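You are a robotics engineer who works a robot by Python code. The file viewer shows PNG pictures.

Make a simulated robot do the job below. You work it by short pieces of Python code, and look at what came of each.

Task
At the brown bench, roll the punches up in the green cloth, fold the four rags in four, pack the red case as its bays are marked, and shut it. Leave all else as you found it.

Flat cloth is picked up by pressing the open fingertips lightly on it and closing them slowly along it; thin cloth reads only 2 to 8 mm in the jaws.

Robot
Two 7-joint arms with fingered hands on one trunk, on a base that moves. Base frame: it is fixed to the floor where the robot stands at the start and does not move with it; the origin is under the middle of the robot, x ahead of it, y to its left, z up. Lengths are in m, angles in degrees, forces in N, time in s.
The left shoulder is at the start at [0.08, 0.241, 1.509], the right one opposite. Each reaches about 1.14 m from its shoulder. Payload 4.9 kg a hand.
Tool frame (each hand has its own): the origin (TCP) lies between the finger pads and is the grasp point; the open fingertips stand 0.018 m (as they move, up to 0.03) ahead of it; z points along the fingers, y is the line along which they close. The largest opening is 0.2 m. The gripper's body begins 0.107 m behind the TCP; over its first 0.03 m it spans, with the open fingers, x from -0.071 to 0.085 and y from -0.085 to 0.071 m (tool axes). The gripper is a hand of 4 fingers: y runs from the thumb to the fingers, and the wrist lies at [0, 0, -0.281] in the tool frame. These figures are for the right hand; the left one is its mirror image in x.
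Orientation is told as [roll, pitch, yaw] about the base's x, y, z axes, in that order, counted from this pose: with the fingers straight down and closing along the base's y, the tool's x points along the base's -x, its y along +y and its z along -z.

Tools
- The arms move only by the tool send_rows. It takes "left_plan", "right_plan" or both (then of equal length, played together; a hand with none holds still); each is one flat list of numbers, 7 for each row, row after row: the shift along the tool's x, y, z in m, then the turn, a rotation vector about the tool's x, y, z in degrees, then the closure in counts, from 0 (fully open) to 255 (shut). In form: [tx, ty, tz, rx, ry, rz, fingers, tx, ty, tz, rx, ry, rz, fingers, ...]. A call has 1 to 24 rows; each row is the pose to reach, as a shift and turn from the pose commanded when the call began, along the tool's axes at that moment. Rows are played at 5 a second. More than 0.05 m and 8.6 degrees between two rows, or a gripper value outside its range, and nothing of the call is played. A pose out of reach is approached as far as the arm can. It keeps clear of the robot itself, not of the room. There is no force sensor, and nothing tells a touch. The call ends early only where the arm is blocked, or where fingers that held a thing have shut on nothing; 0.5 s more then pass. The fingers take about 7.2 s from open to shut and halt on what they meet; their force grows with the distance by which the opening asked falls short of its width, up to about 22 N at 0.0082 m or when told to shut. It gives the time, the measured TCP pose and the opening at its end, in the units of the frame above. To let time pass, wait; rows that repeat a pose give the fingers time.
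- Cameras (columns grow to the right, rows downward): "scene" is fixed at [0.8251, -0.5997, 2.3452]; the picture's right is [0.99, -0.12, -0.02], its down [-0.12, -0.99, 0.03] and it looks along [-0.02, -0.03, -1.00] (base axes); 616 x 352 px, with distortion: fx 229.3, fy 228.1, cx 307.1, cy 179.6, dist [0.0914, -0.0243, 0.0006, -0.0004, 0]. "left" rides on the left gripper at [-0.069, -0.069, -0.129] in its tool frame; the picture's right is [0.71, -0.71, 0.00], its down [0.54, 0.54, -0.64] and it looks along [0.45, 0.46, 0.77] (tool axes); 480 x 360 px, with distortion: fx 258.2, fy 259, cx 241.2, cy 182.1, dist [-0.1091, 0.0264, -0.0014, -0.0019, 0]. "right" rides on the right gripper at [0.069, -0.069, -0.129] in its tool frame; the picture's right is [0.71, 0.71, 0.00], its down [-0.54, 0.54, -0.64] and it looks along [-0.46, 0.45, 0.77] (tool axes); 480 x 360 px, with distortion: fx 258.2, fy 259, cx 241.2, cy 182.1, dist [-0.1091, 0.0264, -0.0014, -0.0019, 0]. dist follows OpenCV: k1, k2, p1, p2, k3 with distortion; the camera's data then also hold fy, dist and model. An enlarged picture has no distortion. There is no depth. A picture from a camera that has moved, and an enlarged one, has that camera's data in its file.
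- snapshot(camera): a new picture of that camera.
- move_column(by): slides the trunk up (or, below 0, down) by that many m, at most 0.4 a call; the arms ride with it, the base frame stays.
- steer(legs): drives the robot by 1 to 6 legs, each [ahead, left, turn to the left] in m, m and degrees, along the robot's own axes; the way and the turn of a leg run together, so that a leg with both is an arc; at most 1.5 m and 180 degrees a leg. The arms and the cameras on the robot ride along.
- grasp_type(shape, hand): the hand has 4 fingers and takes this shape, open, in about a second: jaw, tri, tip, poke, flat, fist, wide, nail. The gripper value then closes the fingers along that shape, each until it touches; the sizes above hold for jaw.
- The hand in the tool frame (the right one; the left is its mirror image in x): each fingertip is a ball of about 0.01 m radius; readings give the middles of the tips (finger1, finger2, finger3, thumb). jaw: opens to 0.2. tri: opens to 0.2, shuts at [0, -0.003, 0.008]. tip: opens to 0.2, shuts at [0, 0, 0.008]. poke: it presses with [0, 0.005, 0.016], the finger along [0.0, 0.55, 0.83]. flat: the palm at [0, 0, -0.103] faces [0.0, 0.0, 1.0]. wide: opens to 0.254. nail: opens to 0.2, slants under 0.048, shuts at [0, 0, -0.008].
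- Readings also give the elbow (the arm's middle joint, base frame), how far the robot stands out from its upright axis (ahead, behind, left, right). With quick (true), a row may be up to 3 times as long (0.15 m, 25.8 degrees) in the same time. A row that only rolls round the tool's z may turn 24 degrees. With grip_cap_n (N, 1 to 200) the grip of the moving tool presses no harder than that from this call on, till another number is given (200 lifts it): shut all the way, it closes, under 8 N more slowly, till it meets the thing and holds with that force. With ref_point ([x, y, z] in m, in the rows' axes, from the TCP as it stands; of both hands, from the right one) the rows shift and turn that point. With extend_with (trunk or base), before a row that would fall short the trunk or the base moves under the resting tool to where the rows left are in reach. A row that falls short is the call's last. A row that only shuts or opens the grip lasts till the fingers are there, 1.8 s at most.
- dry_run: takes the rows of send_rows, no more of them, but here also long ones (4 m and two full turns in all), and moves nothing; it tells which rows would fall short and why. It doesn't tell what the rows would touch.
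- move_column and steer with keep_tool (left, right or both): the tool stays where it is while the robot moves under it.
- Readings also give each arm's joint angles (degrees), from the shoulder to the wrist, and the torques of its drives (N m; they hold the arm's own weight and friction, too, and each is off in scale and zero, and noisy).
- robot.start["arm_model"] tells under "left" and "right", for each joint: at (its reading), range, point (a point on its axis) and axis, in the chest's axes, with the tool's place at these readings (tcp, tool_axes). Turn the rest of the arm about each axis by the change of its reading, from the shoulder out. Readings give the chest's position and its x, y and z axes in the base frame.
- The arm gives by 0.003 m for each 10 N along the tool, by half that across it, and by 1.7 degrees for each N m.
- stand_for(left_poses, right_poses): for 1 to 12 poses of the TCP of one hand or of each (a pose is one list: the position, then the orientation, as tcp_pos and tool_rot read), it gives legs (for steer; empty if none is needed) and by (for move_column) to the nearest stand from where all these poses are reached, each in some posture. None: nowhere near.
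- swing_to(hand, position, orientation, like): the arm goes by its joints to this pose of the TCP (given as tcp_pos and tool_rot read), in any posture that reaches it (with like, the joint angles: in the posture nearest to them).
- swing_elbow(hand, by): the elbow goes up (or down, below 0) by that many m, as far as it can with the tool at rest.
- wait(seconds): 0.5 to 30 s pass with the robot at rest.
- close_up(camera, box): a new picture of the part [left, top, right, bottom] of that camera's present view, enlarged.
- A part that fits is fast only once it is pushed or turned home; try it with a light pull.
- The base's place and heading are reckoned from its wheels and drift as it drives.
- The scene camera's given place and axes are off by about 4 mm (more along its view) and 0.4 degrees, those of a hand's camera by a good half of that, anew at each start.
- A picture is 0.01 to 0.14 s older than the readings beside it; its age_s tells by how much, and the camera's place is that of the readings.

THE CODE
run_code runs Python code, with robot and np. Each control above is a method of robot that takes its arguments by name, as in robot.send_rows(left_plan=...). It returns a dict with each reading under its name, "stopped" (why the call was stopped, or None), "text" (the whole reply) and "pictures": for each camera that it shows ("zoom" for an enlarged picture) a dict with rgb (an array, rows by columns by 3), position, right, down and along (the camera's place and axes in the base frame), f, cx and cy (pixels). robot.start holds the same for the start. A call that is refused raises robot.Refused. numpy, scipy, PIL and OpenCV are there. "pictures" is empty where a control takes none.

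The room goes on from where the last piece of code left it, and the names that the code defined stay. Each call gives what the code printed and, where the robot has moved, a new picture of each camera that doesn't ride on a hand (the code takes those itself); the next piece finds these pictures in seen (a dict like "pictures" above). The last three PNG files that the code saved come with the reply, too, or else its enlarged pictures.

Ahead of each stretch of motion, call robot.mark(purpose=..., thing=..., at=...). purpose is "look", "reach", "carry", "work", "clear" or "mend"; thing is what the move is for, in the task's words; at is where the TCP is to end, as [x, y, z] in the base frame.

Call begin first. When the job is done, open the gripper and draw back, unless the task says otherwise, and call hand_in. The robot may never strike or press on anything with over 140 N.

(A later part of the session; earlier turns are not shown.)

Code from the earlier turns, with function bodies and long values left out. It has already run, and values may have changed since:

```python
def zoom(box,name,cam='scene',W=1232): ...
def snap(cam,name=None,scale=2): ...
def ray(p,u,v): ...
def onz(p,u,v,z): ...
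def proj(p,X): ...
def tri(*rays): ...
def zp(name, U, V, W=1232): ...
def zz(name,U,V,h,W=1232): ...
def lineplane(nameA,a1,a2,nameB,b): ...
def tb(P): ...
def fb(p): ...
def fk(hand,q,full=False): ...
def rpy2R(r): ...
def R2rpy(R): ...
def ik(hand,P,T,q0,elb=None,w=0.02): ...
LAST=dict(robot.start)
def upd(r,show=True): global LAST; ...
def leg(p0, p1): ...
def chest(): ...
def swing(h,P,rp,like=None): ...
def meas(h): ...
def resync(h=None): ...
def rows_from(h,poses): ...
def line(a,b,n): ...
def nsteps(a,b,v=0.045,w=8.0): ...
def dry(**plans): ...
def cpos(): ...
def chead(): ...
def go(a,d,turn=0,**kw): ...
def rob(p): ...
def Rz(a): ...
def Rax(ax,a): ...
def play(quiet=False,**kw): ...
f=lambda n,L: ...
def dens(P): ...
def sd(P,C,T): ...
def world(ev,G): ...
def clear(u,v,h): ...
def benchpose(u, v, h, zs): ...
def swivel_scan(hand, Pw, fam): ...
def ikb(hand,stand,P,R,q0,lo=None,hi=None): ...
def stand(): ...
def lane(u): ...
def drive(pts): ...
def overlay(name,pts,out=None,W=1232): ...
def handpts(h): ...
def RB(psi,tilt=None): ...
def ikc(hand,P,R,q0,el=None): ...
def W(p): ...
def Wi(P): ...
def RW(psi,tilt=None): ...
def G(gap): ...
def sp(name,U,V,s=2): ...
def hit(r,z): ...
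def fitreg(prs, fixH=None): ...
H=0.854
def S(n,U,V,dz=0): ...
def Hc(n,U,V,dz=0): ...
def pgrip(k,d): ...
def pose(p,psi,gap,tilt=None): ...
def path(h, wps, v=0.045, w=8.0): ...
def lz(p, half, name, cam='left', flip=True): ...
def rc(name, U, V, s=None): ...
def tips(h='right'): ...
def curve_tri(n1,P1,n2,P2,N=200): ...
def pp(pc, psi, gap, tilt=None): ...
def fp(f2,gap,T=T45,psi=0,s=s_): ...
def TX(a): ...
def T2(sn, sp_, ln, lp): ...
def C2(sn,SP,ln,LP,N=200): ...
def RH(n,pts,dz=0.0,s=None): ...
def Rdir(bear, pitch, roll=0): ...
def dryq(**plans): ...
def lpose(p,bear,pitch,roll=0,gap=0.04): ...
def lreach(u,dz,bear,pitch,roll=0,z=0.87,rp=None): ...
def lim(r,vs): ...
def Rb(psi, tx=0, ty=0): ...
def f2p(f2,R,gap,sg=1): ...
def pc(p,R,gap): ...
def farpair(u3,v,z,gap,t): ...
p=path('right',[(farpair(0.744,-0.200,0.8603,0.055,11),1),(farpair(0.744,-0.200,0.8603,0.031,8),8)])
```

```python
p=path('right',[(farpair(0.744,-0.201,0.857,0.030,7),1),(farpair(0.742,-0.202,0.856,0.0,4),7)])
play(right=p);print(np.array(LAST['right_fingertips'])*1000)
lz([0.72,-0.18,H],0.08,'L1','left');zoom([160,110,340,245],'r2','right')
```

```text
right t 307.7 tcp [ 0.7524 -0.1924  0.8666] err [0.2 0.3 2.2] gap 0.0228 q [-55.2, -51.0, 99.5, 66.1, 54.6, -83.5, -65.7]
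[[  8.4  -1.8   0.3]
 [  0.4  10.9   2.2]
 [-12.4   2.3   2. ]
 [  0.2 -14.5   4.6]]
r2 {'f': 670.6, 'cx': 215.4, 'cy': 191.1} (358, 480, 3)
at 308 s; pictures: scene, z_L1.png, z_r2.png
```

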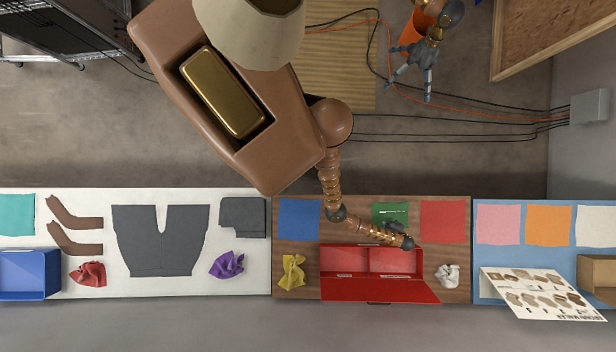

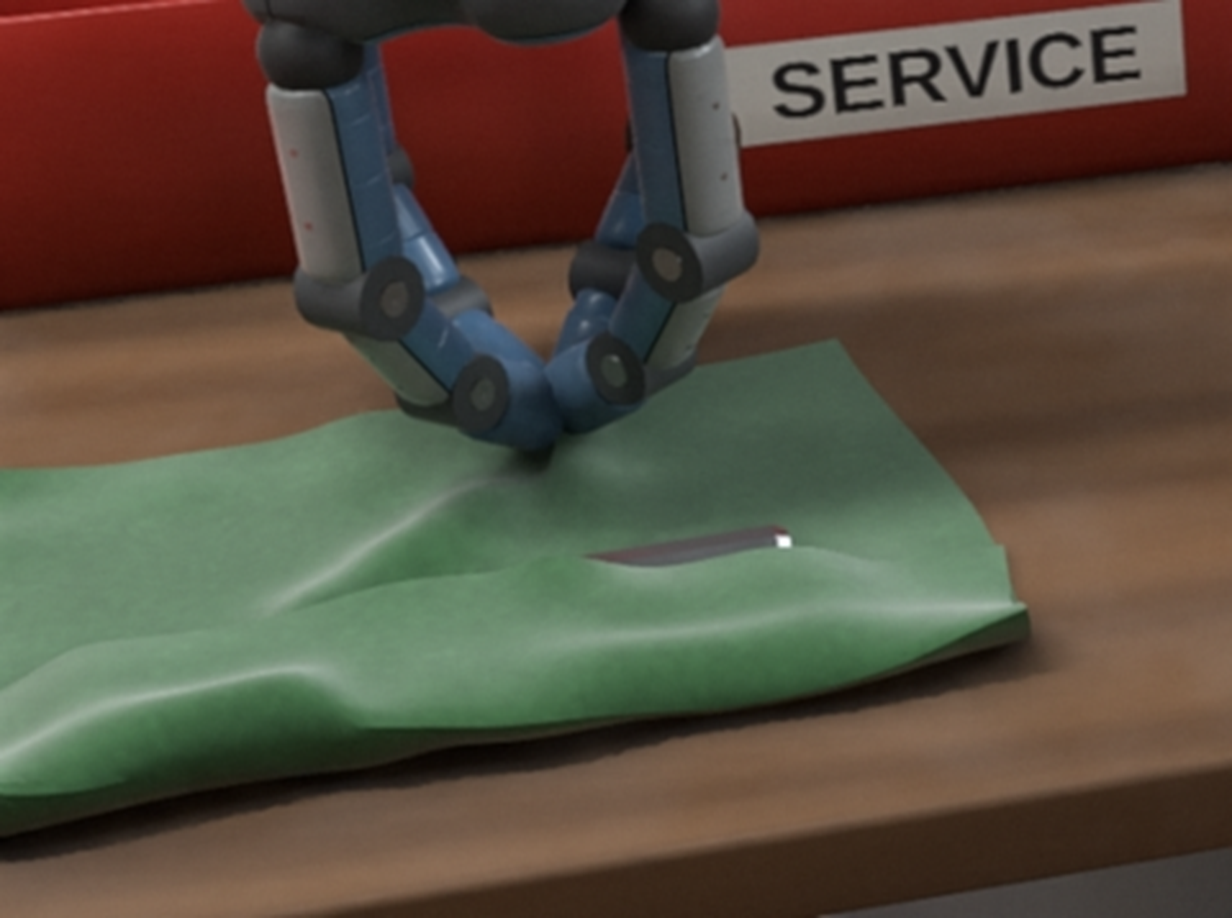

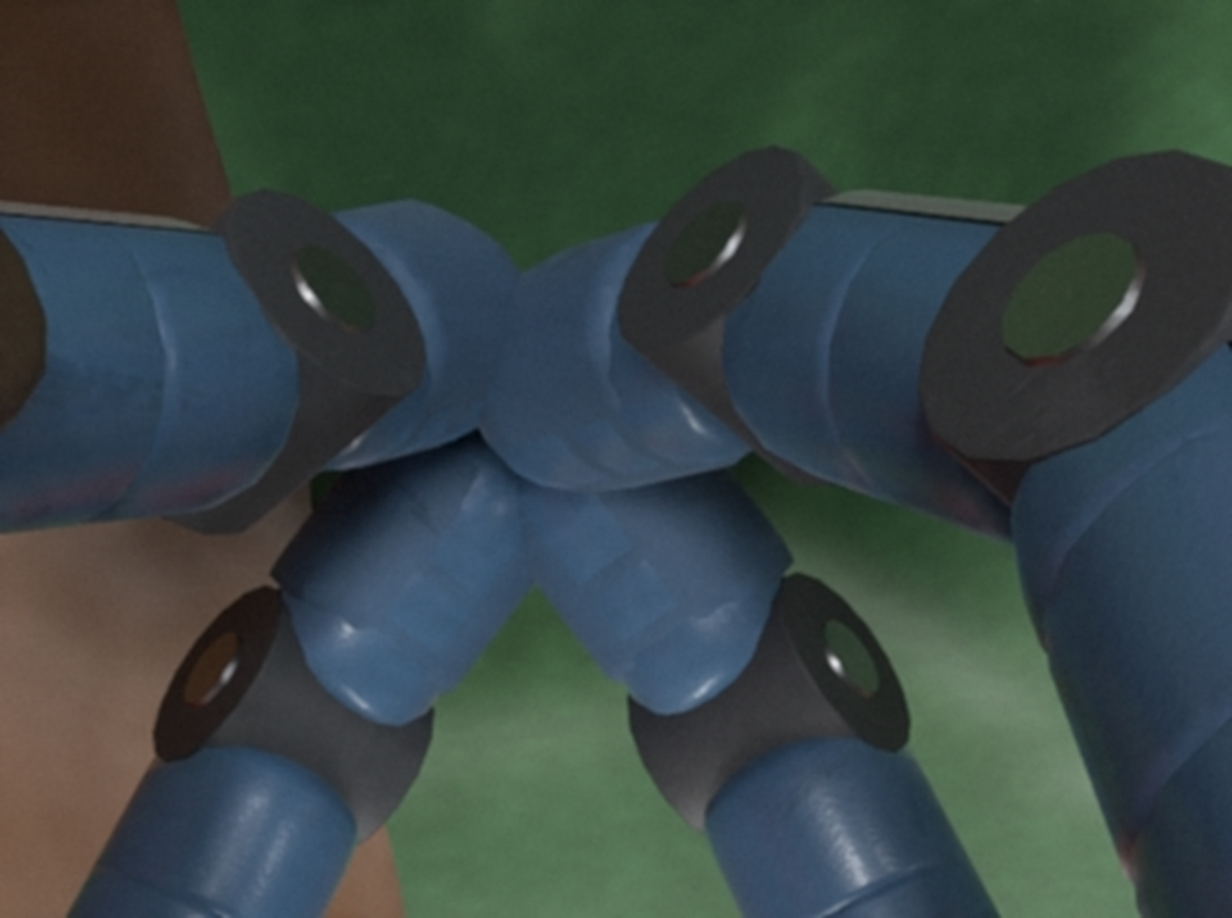

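```python
robot.mark(purpose='work',thing='far edge of the green cloth',at=W([0.735,-0.18,0.90]).tolist())
p=path('right',[(pc([0.735,-0.192,0.872],Rb(-45,3),0),2),(pc([0.735,-0.183,0.895],Rb(-45,0),0),2)])
play(right=p);print(np.array(LAST['right_fingertips'])*1000)
lz([0.75,-0.14,H],0.15,'L1','left');snap('right','r1')
```

```text
right t 309.1 tcp [ 0.7526 -0.1795  0.9034] err [0.6 0.3 0.4] gap 0.0216 q [-51.3, -51.3, 96.9, 77.1, 50.7, -86.9, -59.0]
[[  8.4  -1.8   0.3]
 [  0.4  10.9   2.2]
 [-12.4   2.3   2. ]
 [  0.2 -13.7   5.2]]
at 309 s; pictures: scene, z_L1.png, s_r1.png
```

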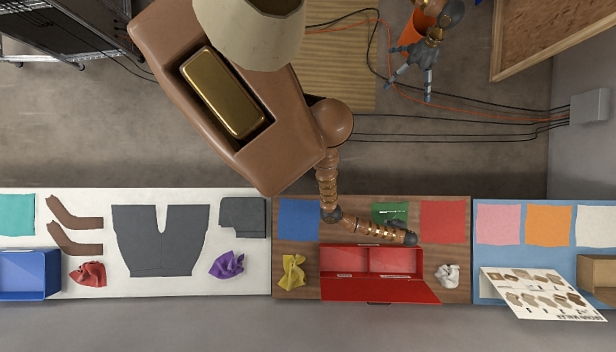

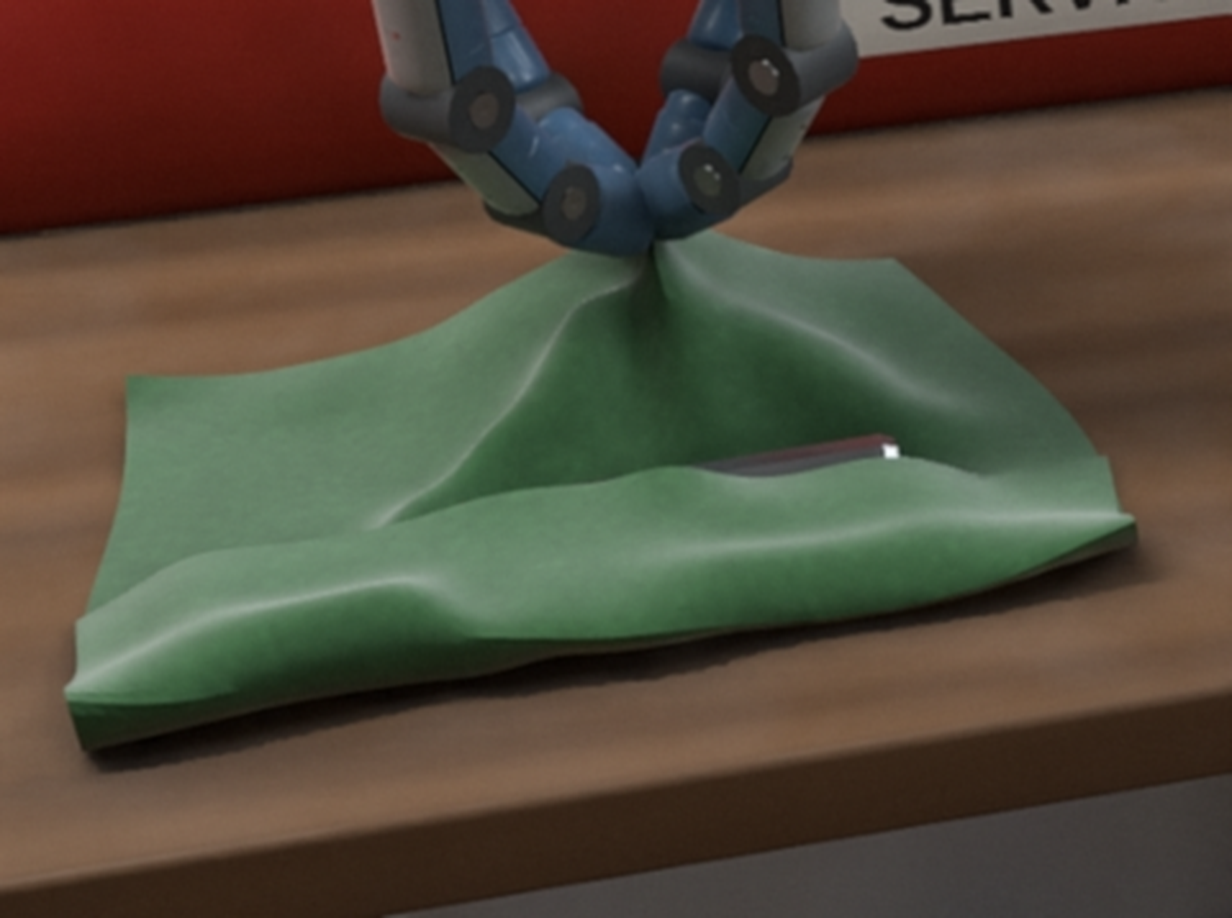

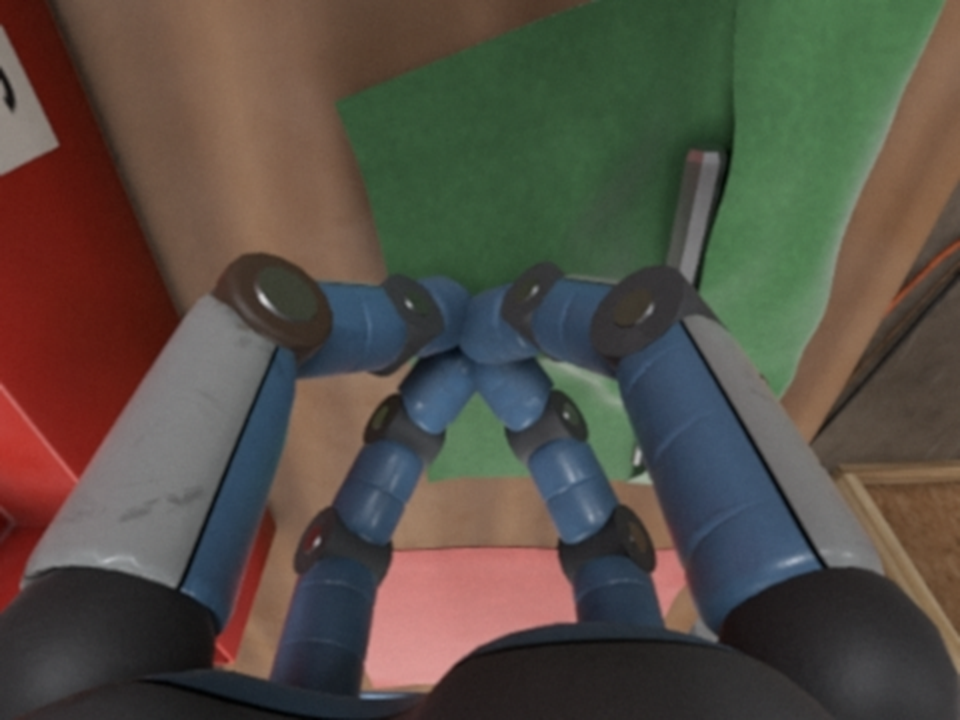

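```python
robot.mark(purpose='work',thing='green cloth round the punches',at=W([0.735,-0.015,H+0.03]).tolist())
p=path('right',[(pc([0.735,-0.155,H+0.075],Rb(-45,-10),0),2),(pc([0.735,-0.11,H+0.092],Rb(-45,-24),0),2),(pc([0.735,-0.07,H+0.082],Rb(-45,-38),0),2)])
print(dryq(right=p+[pc([0.735,-0.015,H+0.03],Rb(-45,-60),0)]))
play(right=p)
lz([0.75,-0.10,H+0.02],0.16,'L1','left');snap('right','r1');lz([0.76,-0.10,H],0.16,'S1','scene')
```

```text
['every row is in reach', 'right fingertips at the last pose, as now bent (base frame): [[1.3, -0.808, 0.884], [1.315, -0.809, 0.881], [1.316, -0.817, 0.893], [1.296, -0.818, 0.894]]']
right t 310.8 tcp [ 0.7525 -0.0609  0.9425] err [0.7 0.9 0.2] gap 0.021 q [-51.4, -48.3, 73.9, 105.9, 9.9, -102.8, -26.0]
at 311 s; pictures: scene, z_L1.png, s_r1.png, z_S1.png
```

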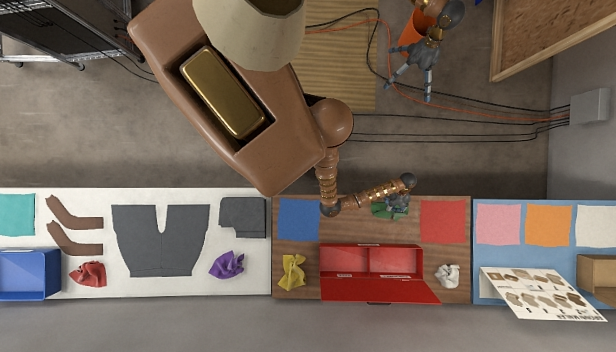

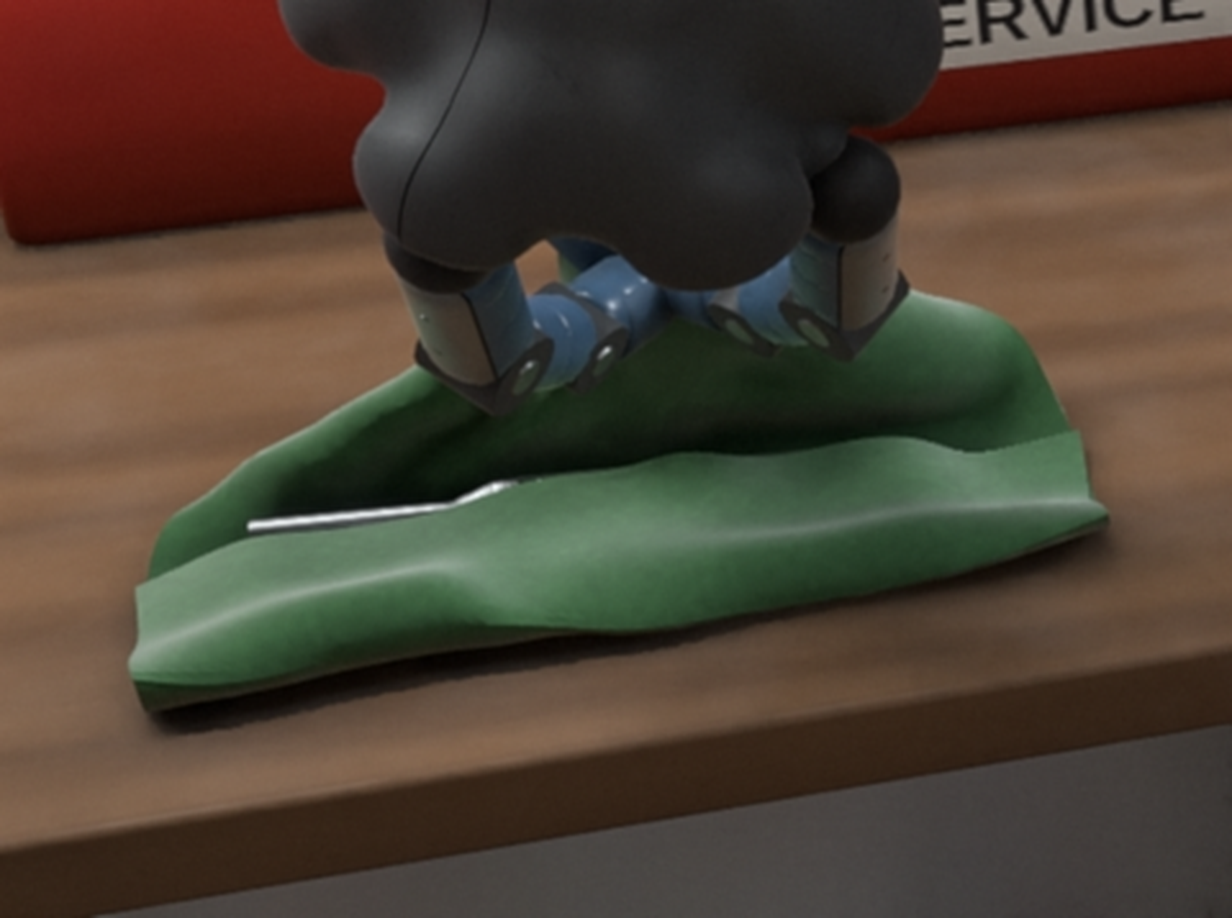

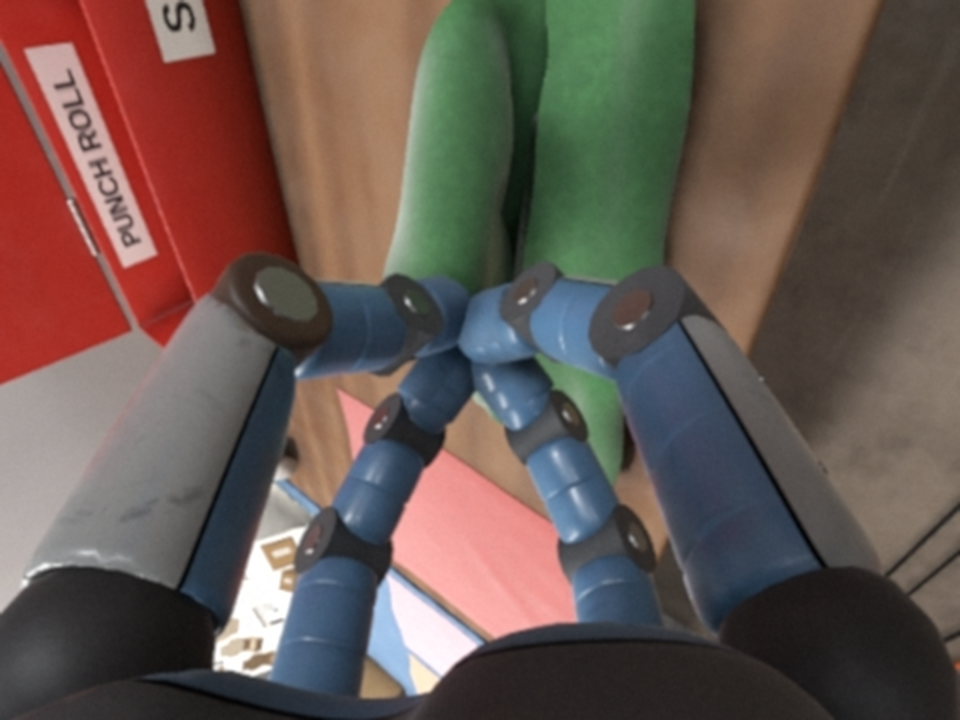

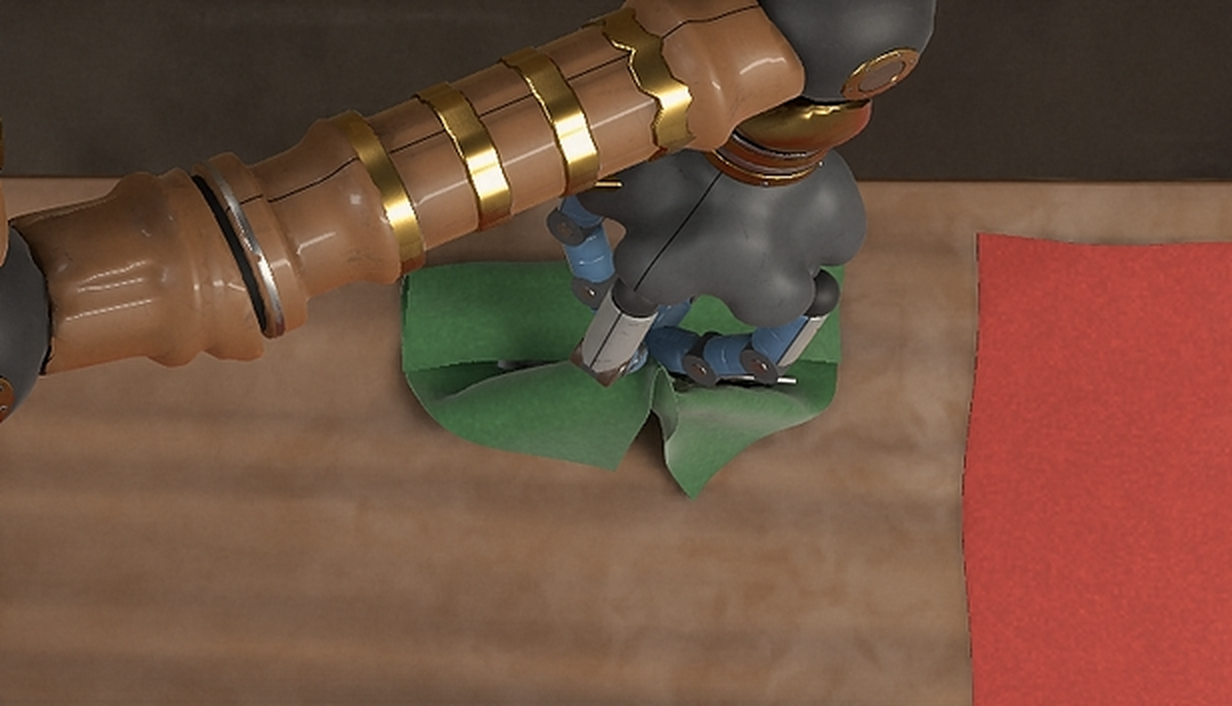

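```python
robot.mark(purpose='mend',thing='far edge of the green cloth',at=W([0.735,-0.198,0.875]).tolist())
p=path('right',[(pc([0.735,-0.11,H+0.092],Rb(-45,-24),0),2),(pc([0.735,-0.16,H+0.072],Rb(-45,-10),0),2),(pc([0.733,-0.19,H+0.042],Rb(-45,0),0),2),(pc([0.731,-0.202,H+0.018],Rb(-45,3),0),2)])
play(right=p)
lz([0.75,-0.13,H+0.02],0.16,'L1','left');snap('right','r1');lz([0.76,-0.10,H],0.16,'S1','scene')
```

```text
right t 313.1 tcp [ 0.7488 -0.1995  0.8803] err [ 0.7 -0.3  0.3] gap 0.021 q [-53.5, -52.2, 98.0, 68.8, 54.9, -83.9, -64.5]
at 313 s; pictures: scene, z_L1.png, s_r1.png, z_S1.png
```

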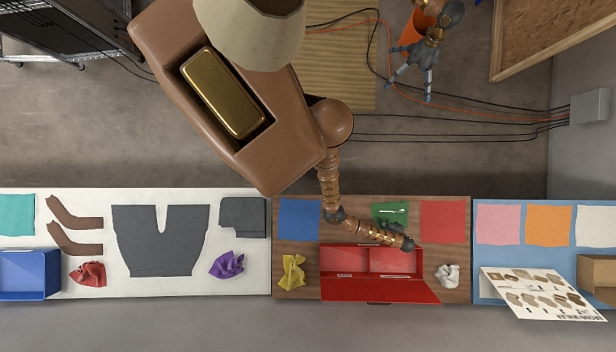

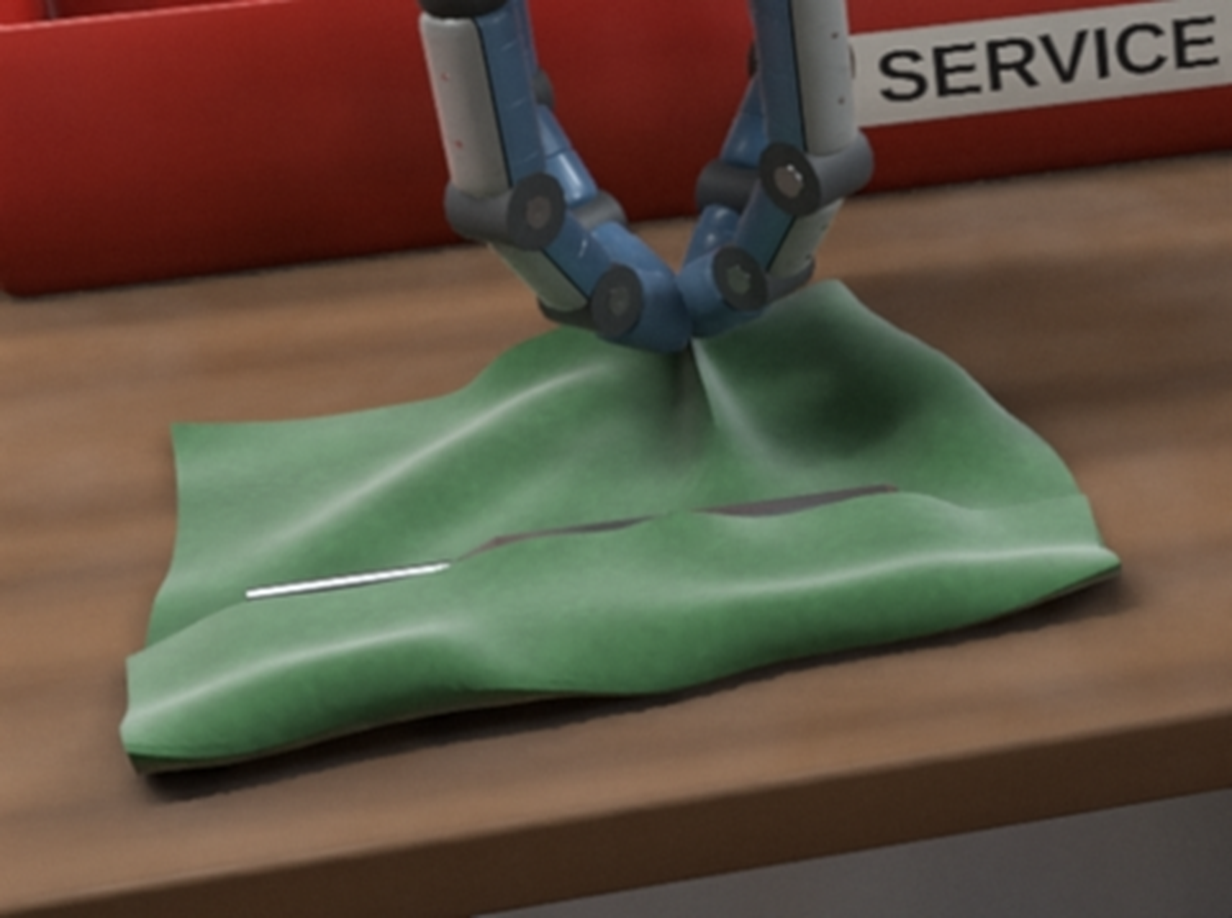

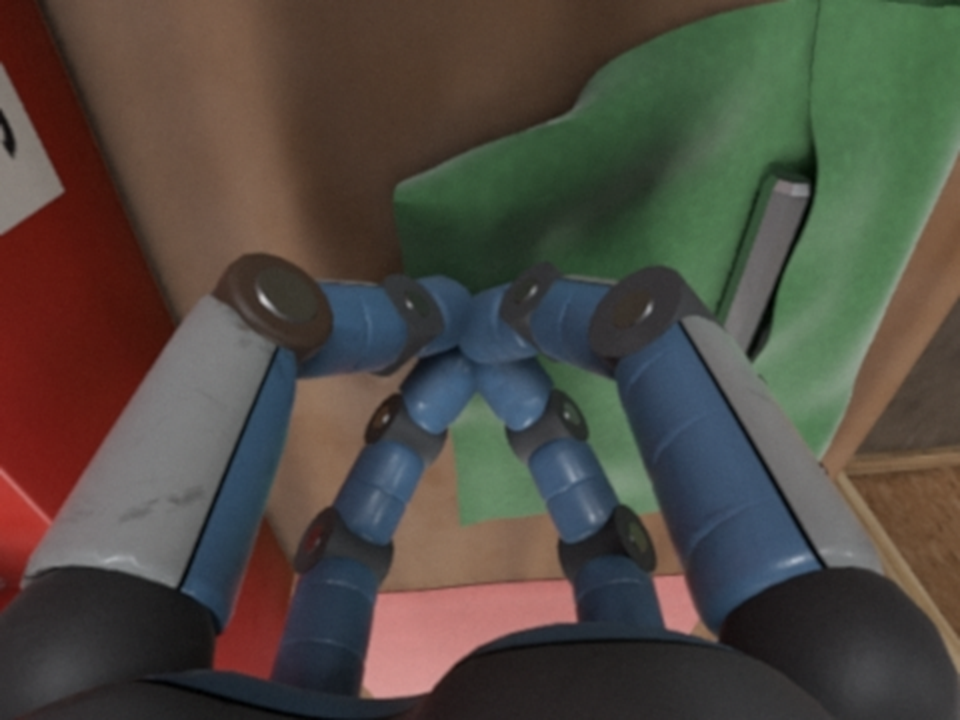

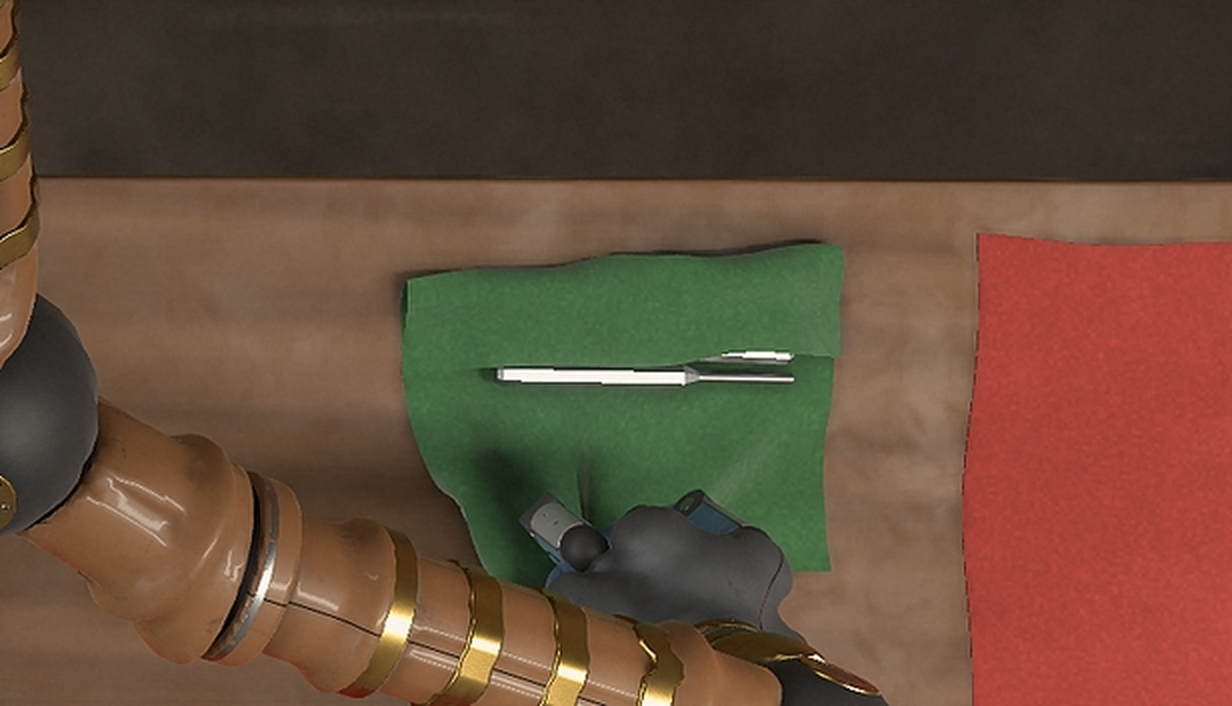

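```python
robot.mark(purpose='reach',thing='far corner of the green cloth',at=W([0.675,-0.20,0.87]).tolist())
p=path('right',[(pc([0.731,-0.202,H+0.020],Rb(-45,3),0.034),6),(pc([0.722,-0.198,H+0.058],Rb(-45,2),0.05),3),(pc([0.685,-0.19,H+0.062],Rb(-45,0),0.06),3)])
play(right=p);print(np.array(LAST['right_fingertips'])*1000)
lz([0.70,-0.17,H+0.01],0.1,'L1','left');snap('right','r1');lz([0.76,-0.12,H],0.16,'S1','scene')
```

```text
right t 316.6 tcp [ 0.7022 -0.1869  0.9247] err [ 0.2 -0.1  0.7] gap 0.0606 q [-43.2, -51.3, 94.7, 84.6, 50.9, -90.0, -60.0]
[[ 39.3  -0.1   8.3]
 [  0.1  39.3   7.9]
 [-40.2   0.3   8.3]
 [ -0.3 -40.1   8.4]]
at 317 s; pictures: scene, z_L1.png, s_r1.png, z_S1.png
```

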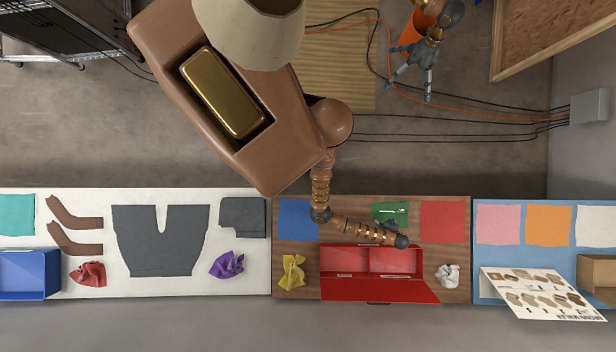

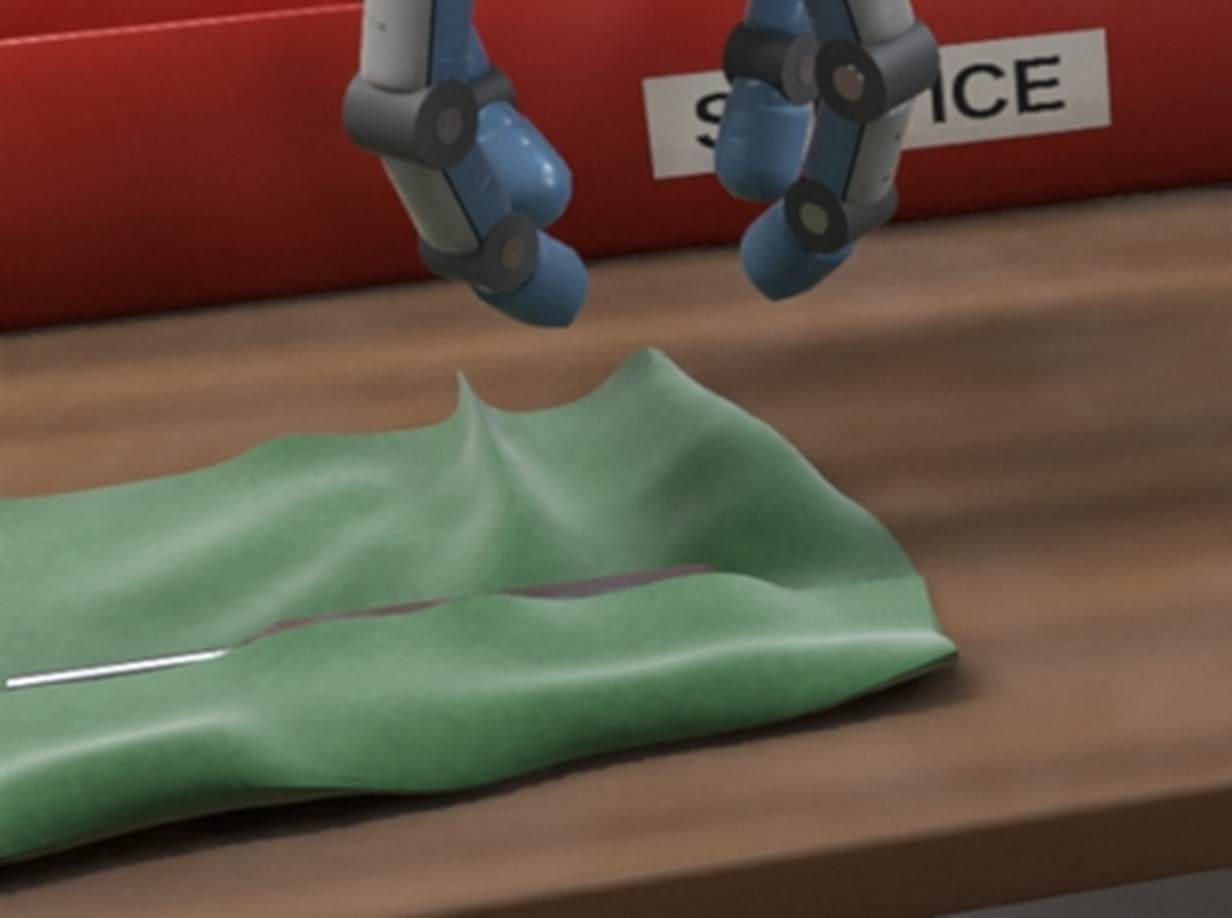

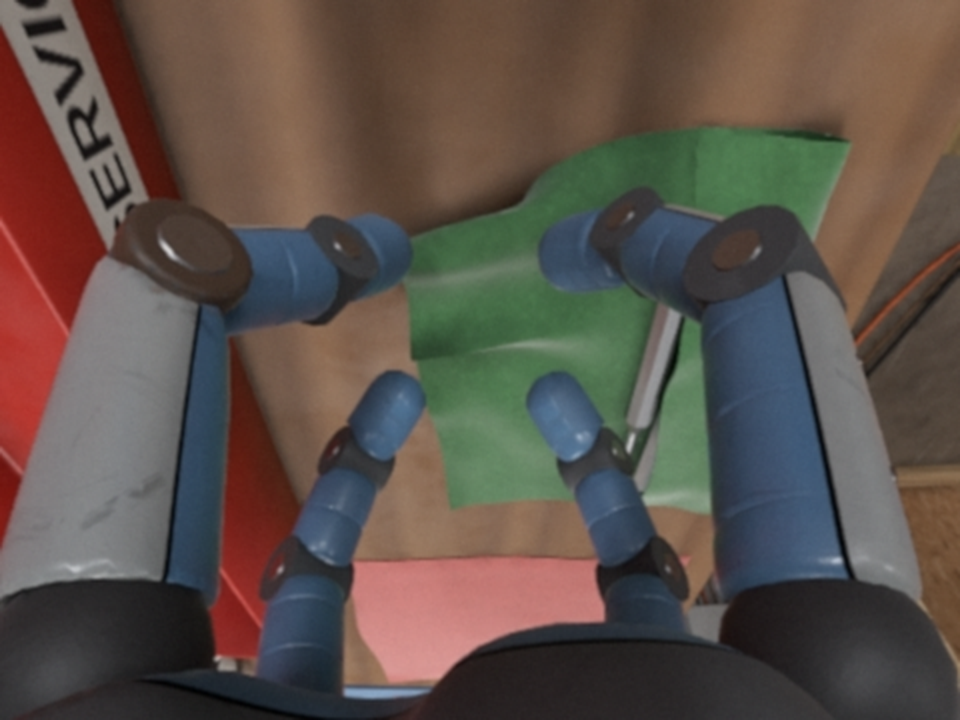

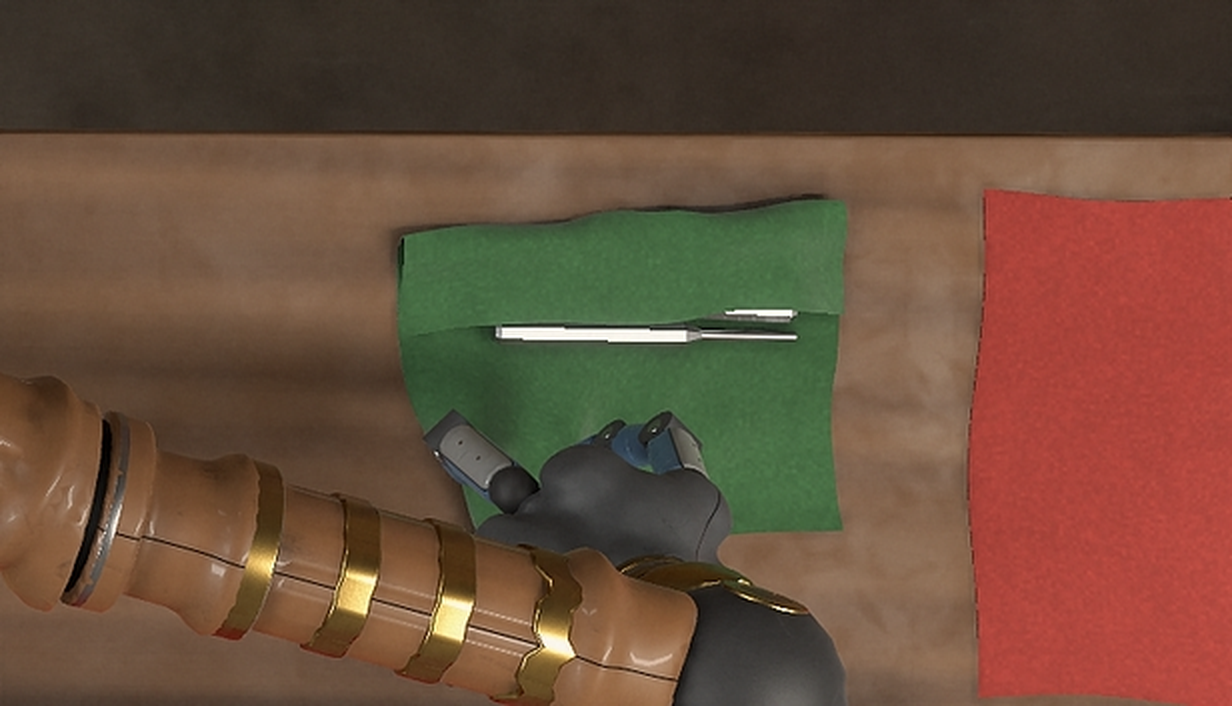

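```python
def LR(ln,LP,rn,RP,s=None,N=200):
    # points in a right-camera picture matched on a curve of a left-camera picture
    LP=np.array(LP,float);c=np.r_[0,np.cumsum(np.linalg.norm(np.diff(LP,axis=0),axis=1))];t=np.linspace(0,c[-1],N);Q=np.c_[np.interp(t,c,LP[:,0]),np.interp(t,c,LP[:,1])]
    R2=[zp(ln,*q) for q in Q];out=[]
    for p in RP:
        r1=rc(rn,p[0],p[1],s);res=[tri(r1,r) for r in R2];k=int(np.argmin([e[0] for _,e in res]));out.append(Wi(res[k][0]));print(p,(out[-1]-[0,0,H]).round(4),round(res[k][1][0],4),Q[k].round())
    return out
LR('L1',[(600,385),(650,348),(720,395),(790,440),(850,500),(915,565)],'r1',[(402,245),(450,225),(490,212),(525,203),(560,165)],s=2)
LR('L1',[(455,400),(460,370),(480,410)],'r1',[(413,357)],s=2)
RH('r1',[(452,507,0.001),(700,127,0.001)],s=2);
zoom([150,70,330,205],'r2','right')
```

```text
(402, 245) [ 0.6824 -0.2223  0.0088] 0.0001 [671. 362.]
(450, 225) [ 0.6735 -0.2025  0.009 ] 0.0 [714. 391.]
(490, 212) [ 0.6676 -0.1868  0.0104] 0.0001 [743. 410.]
(525, 203) [ 0.663  -0.1736  0.012 ] 0.0001 [767. 425.]
(560, 165) [ 0.6514 -0.1603  0.0033] 0.0 [823. 473.]
(413, 357) [ 0.7359 -0.2216  0.0147] 0.0 [460. 370.]
(452, 507, 0.001) [ 0.8741 -0.2094]
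(700, 127, 0.001) [ 0.6364 -0.1086]
r2 {'f': 666.4, 'cx': 242.4, 'cy': 298.1} (358, 480, 3)
at 317 s; pictures: z_r2.png
```

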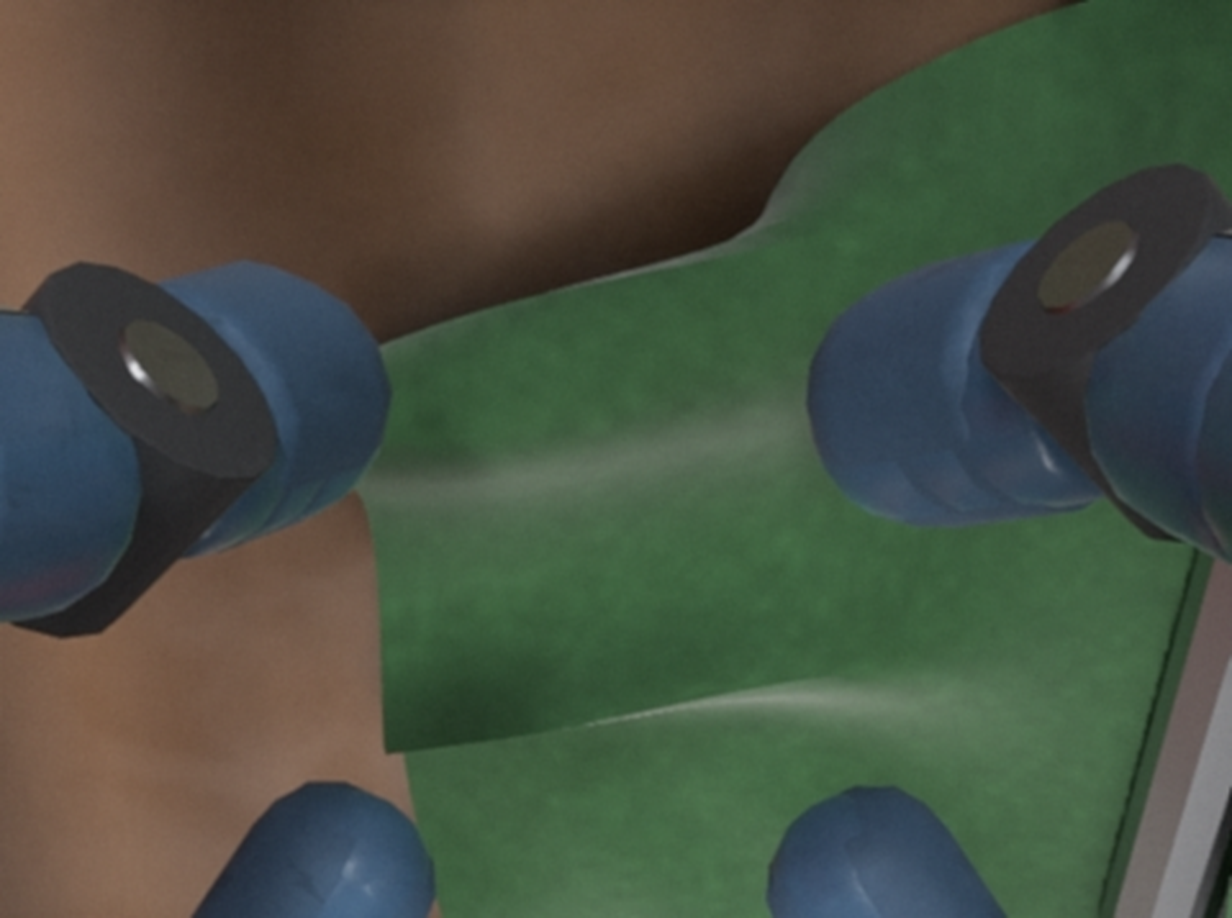

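```python
c=[0.681,-0.202];Rr=Rb(-26)
robot.mark(purpose='reach',thing='far corner of the green cloth',at=W([*c,0.866]).tolist())
p=path('right',[(pc([*c,0.885],Rr,0.056),3),(pc([*c,0.866],Rr,0.054),2),(pc([*c,0.860],Rr,0.052),1),(pc([*c,0.858],Rr,0.028),5),(pc([*c,0.856],Rr,0.0),6)])
play(right=p);print(np.array(LAST['right_fingertips'])*1000)
robot.mark(purpose='work',thing='green cloth round the punches',at=W([0.66,-0.02,H+0.03]).tolist())
play(right=path('right',[(pc([0.679,-0.198,0.872],Rr,0),2),(pc([0.672,-0.183,0.898],Rb(-28,-5),0),2)]))
lz([0.70,-0.15,H+0.02],0.12,'L1','left');snap('right','r1')
```

```text
right t 321.4 tcp [ 0.6987 -0.1987  0.8662] err [0.7 0.  2.2] gap 0.0246 q [-44.7, -51.4, 90.7, 76.7, 52.1, -81.9, -81.3]
[[  8.7  -2.7   0.3]
 [ -2.   12.2   2.7]
 [-10.6   0.8   1.4]
 [  0.3 -15.3   4.3]]
right t 322.7 tcp [ 0.69   -0.1793  0.9062] err [ 1.  -0.3  0.2] gap 0.024 q [-39.9, -51.9, 87.6, 89.0, 46.8, -86.3, -72.3]
at 323 s; pictures: scene, z_L1.png, s_r1.png
```

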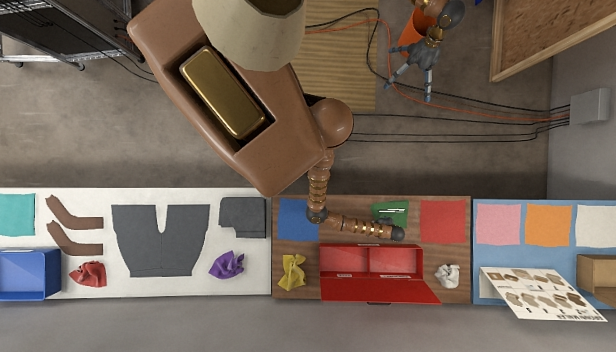

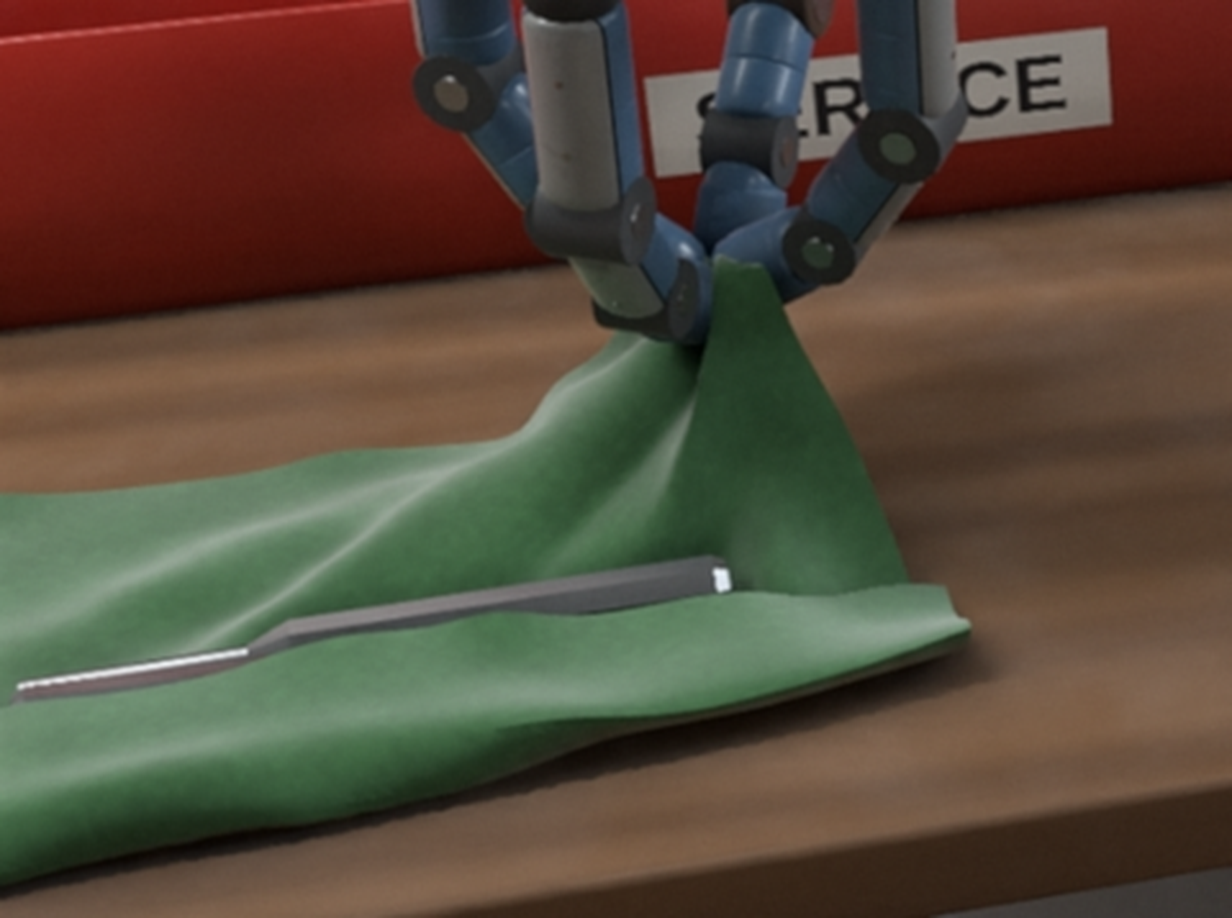

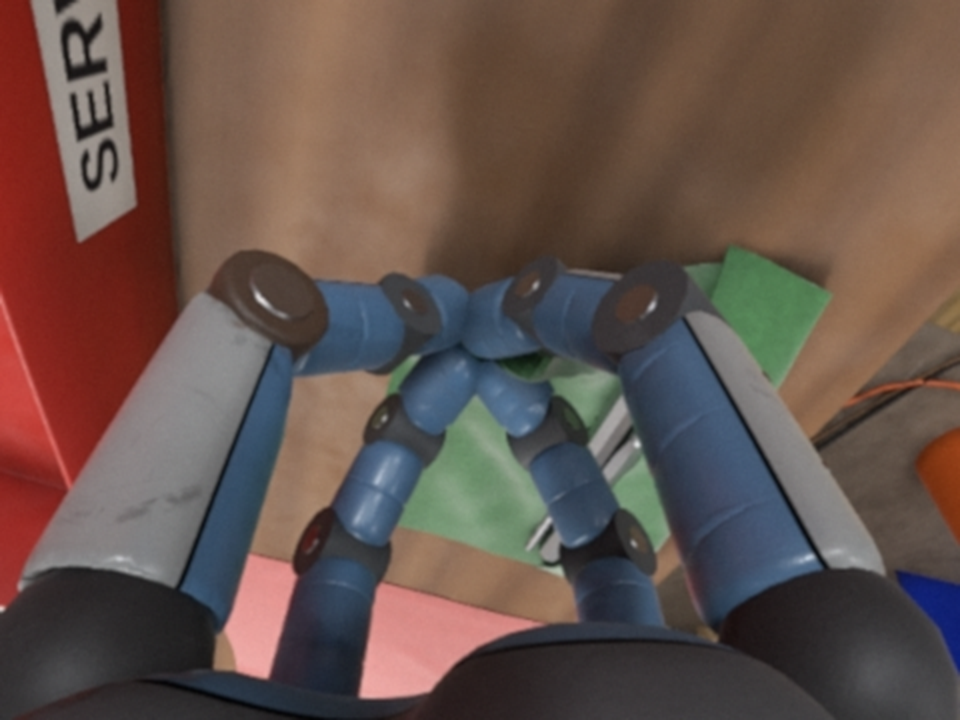

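```python
p=path('right',[(pc([0.666,-0.15,H+0.068],Rb(-35,-10),0),2),(pc([0.661,-0.11,H+0.078],Rb(-42,-18),0),2),(pc([0.659,-0.07,H+0.066],Rb(-45,-26),0),2),(pc([0.658,-0.04,H+0.045],Rb(-45,-32),0),2)])
play(right=p)
lz([0.75,-0.10,H+0.02],0.16,'L1','left');snap('right','r1');lz([0.76,-0.10,H],0.16,'S1','scene')
```

```text
right t 324.9 tcp [ 0.6751 -0.0327  0.9063] err [ 0.2 -0.1  0.5] gap 0.0225 q [-34.8, -42.6, 64.8, 113.3, 6.6, -100.2, -30.7]
at 325 s; pictures: scene, z_L1.png, s_r1.png, z_S1.png
```

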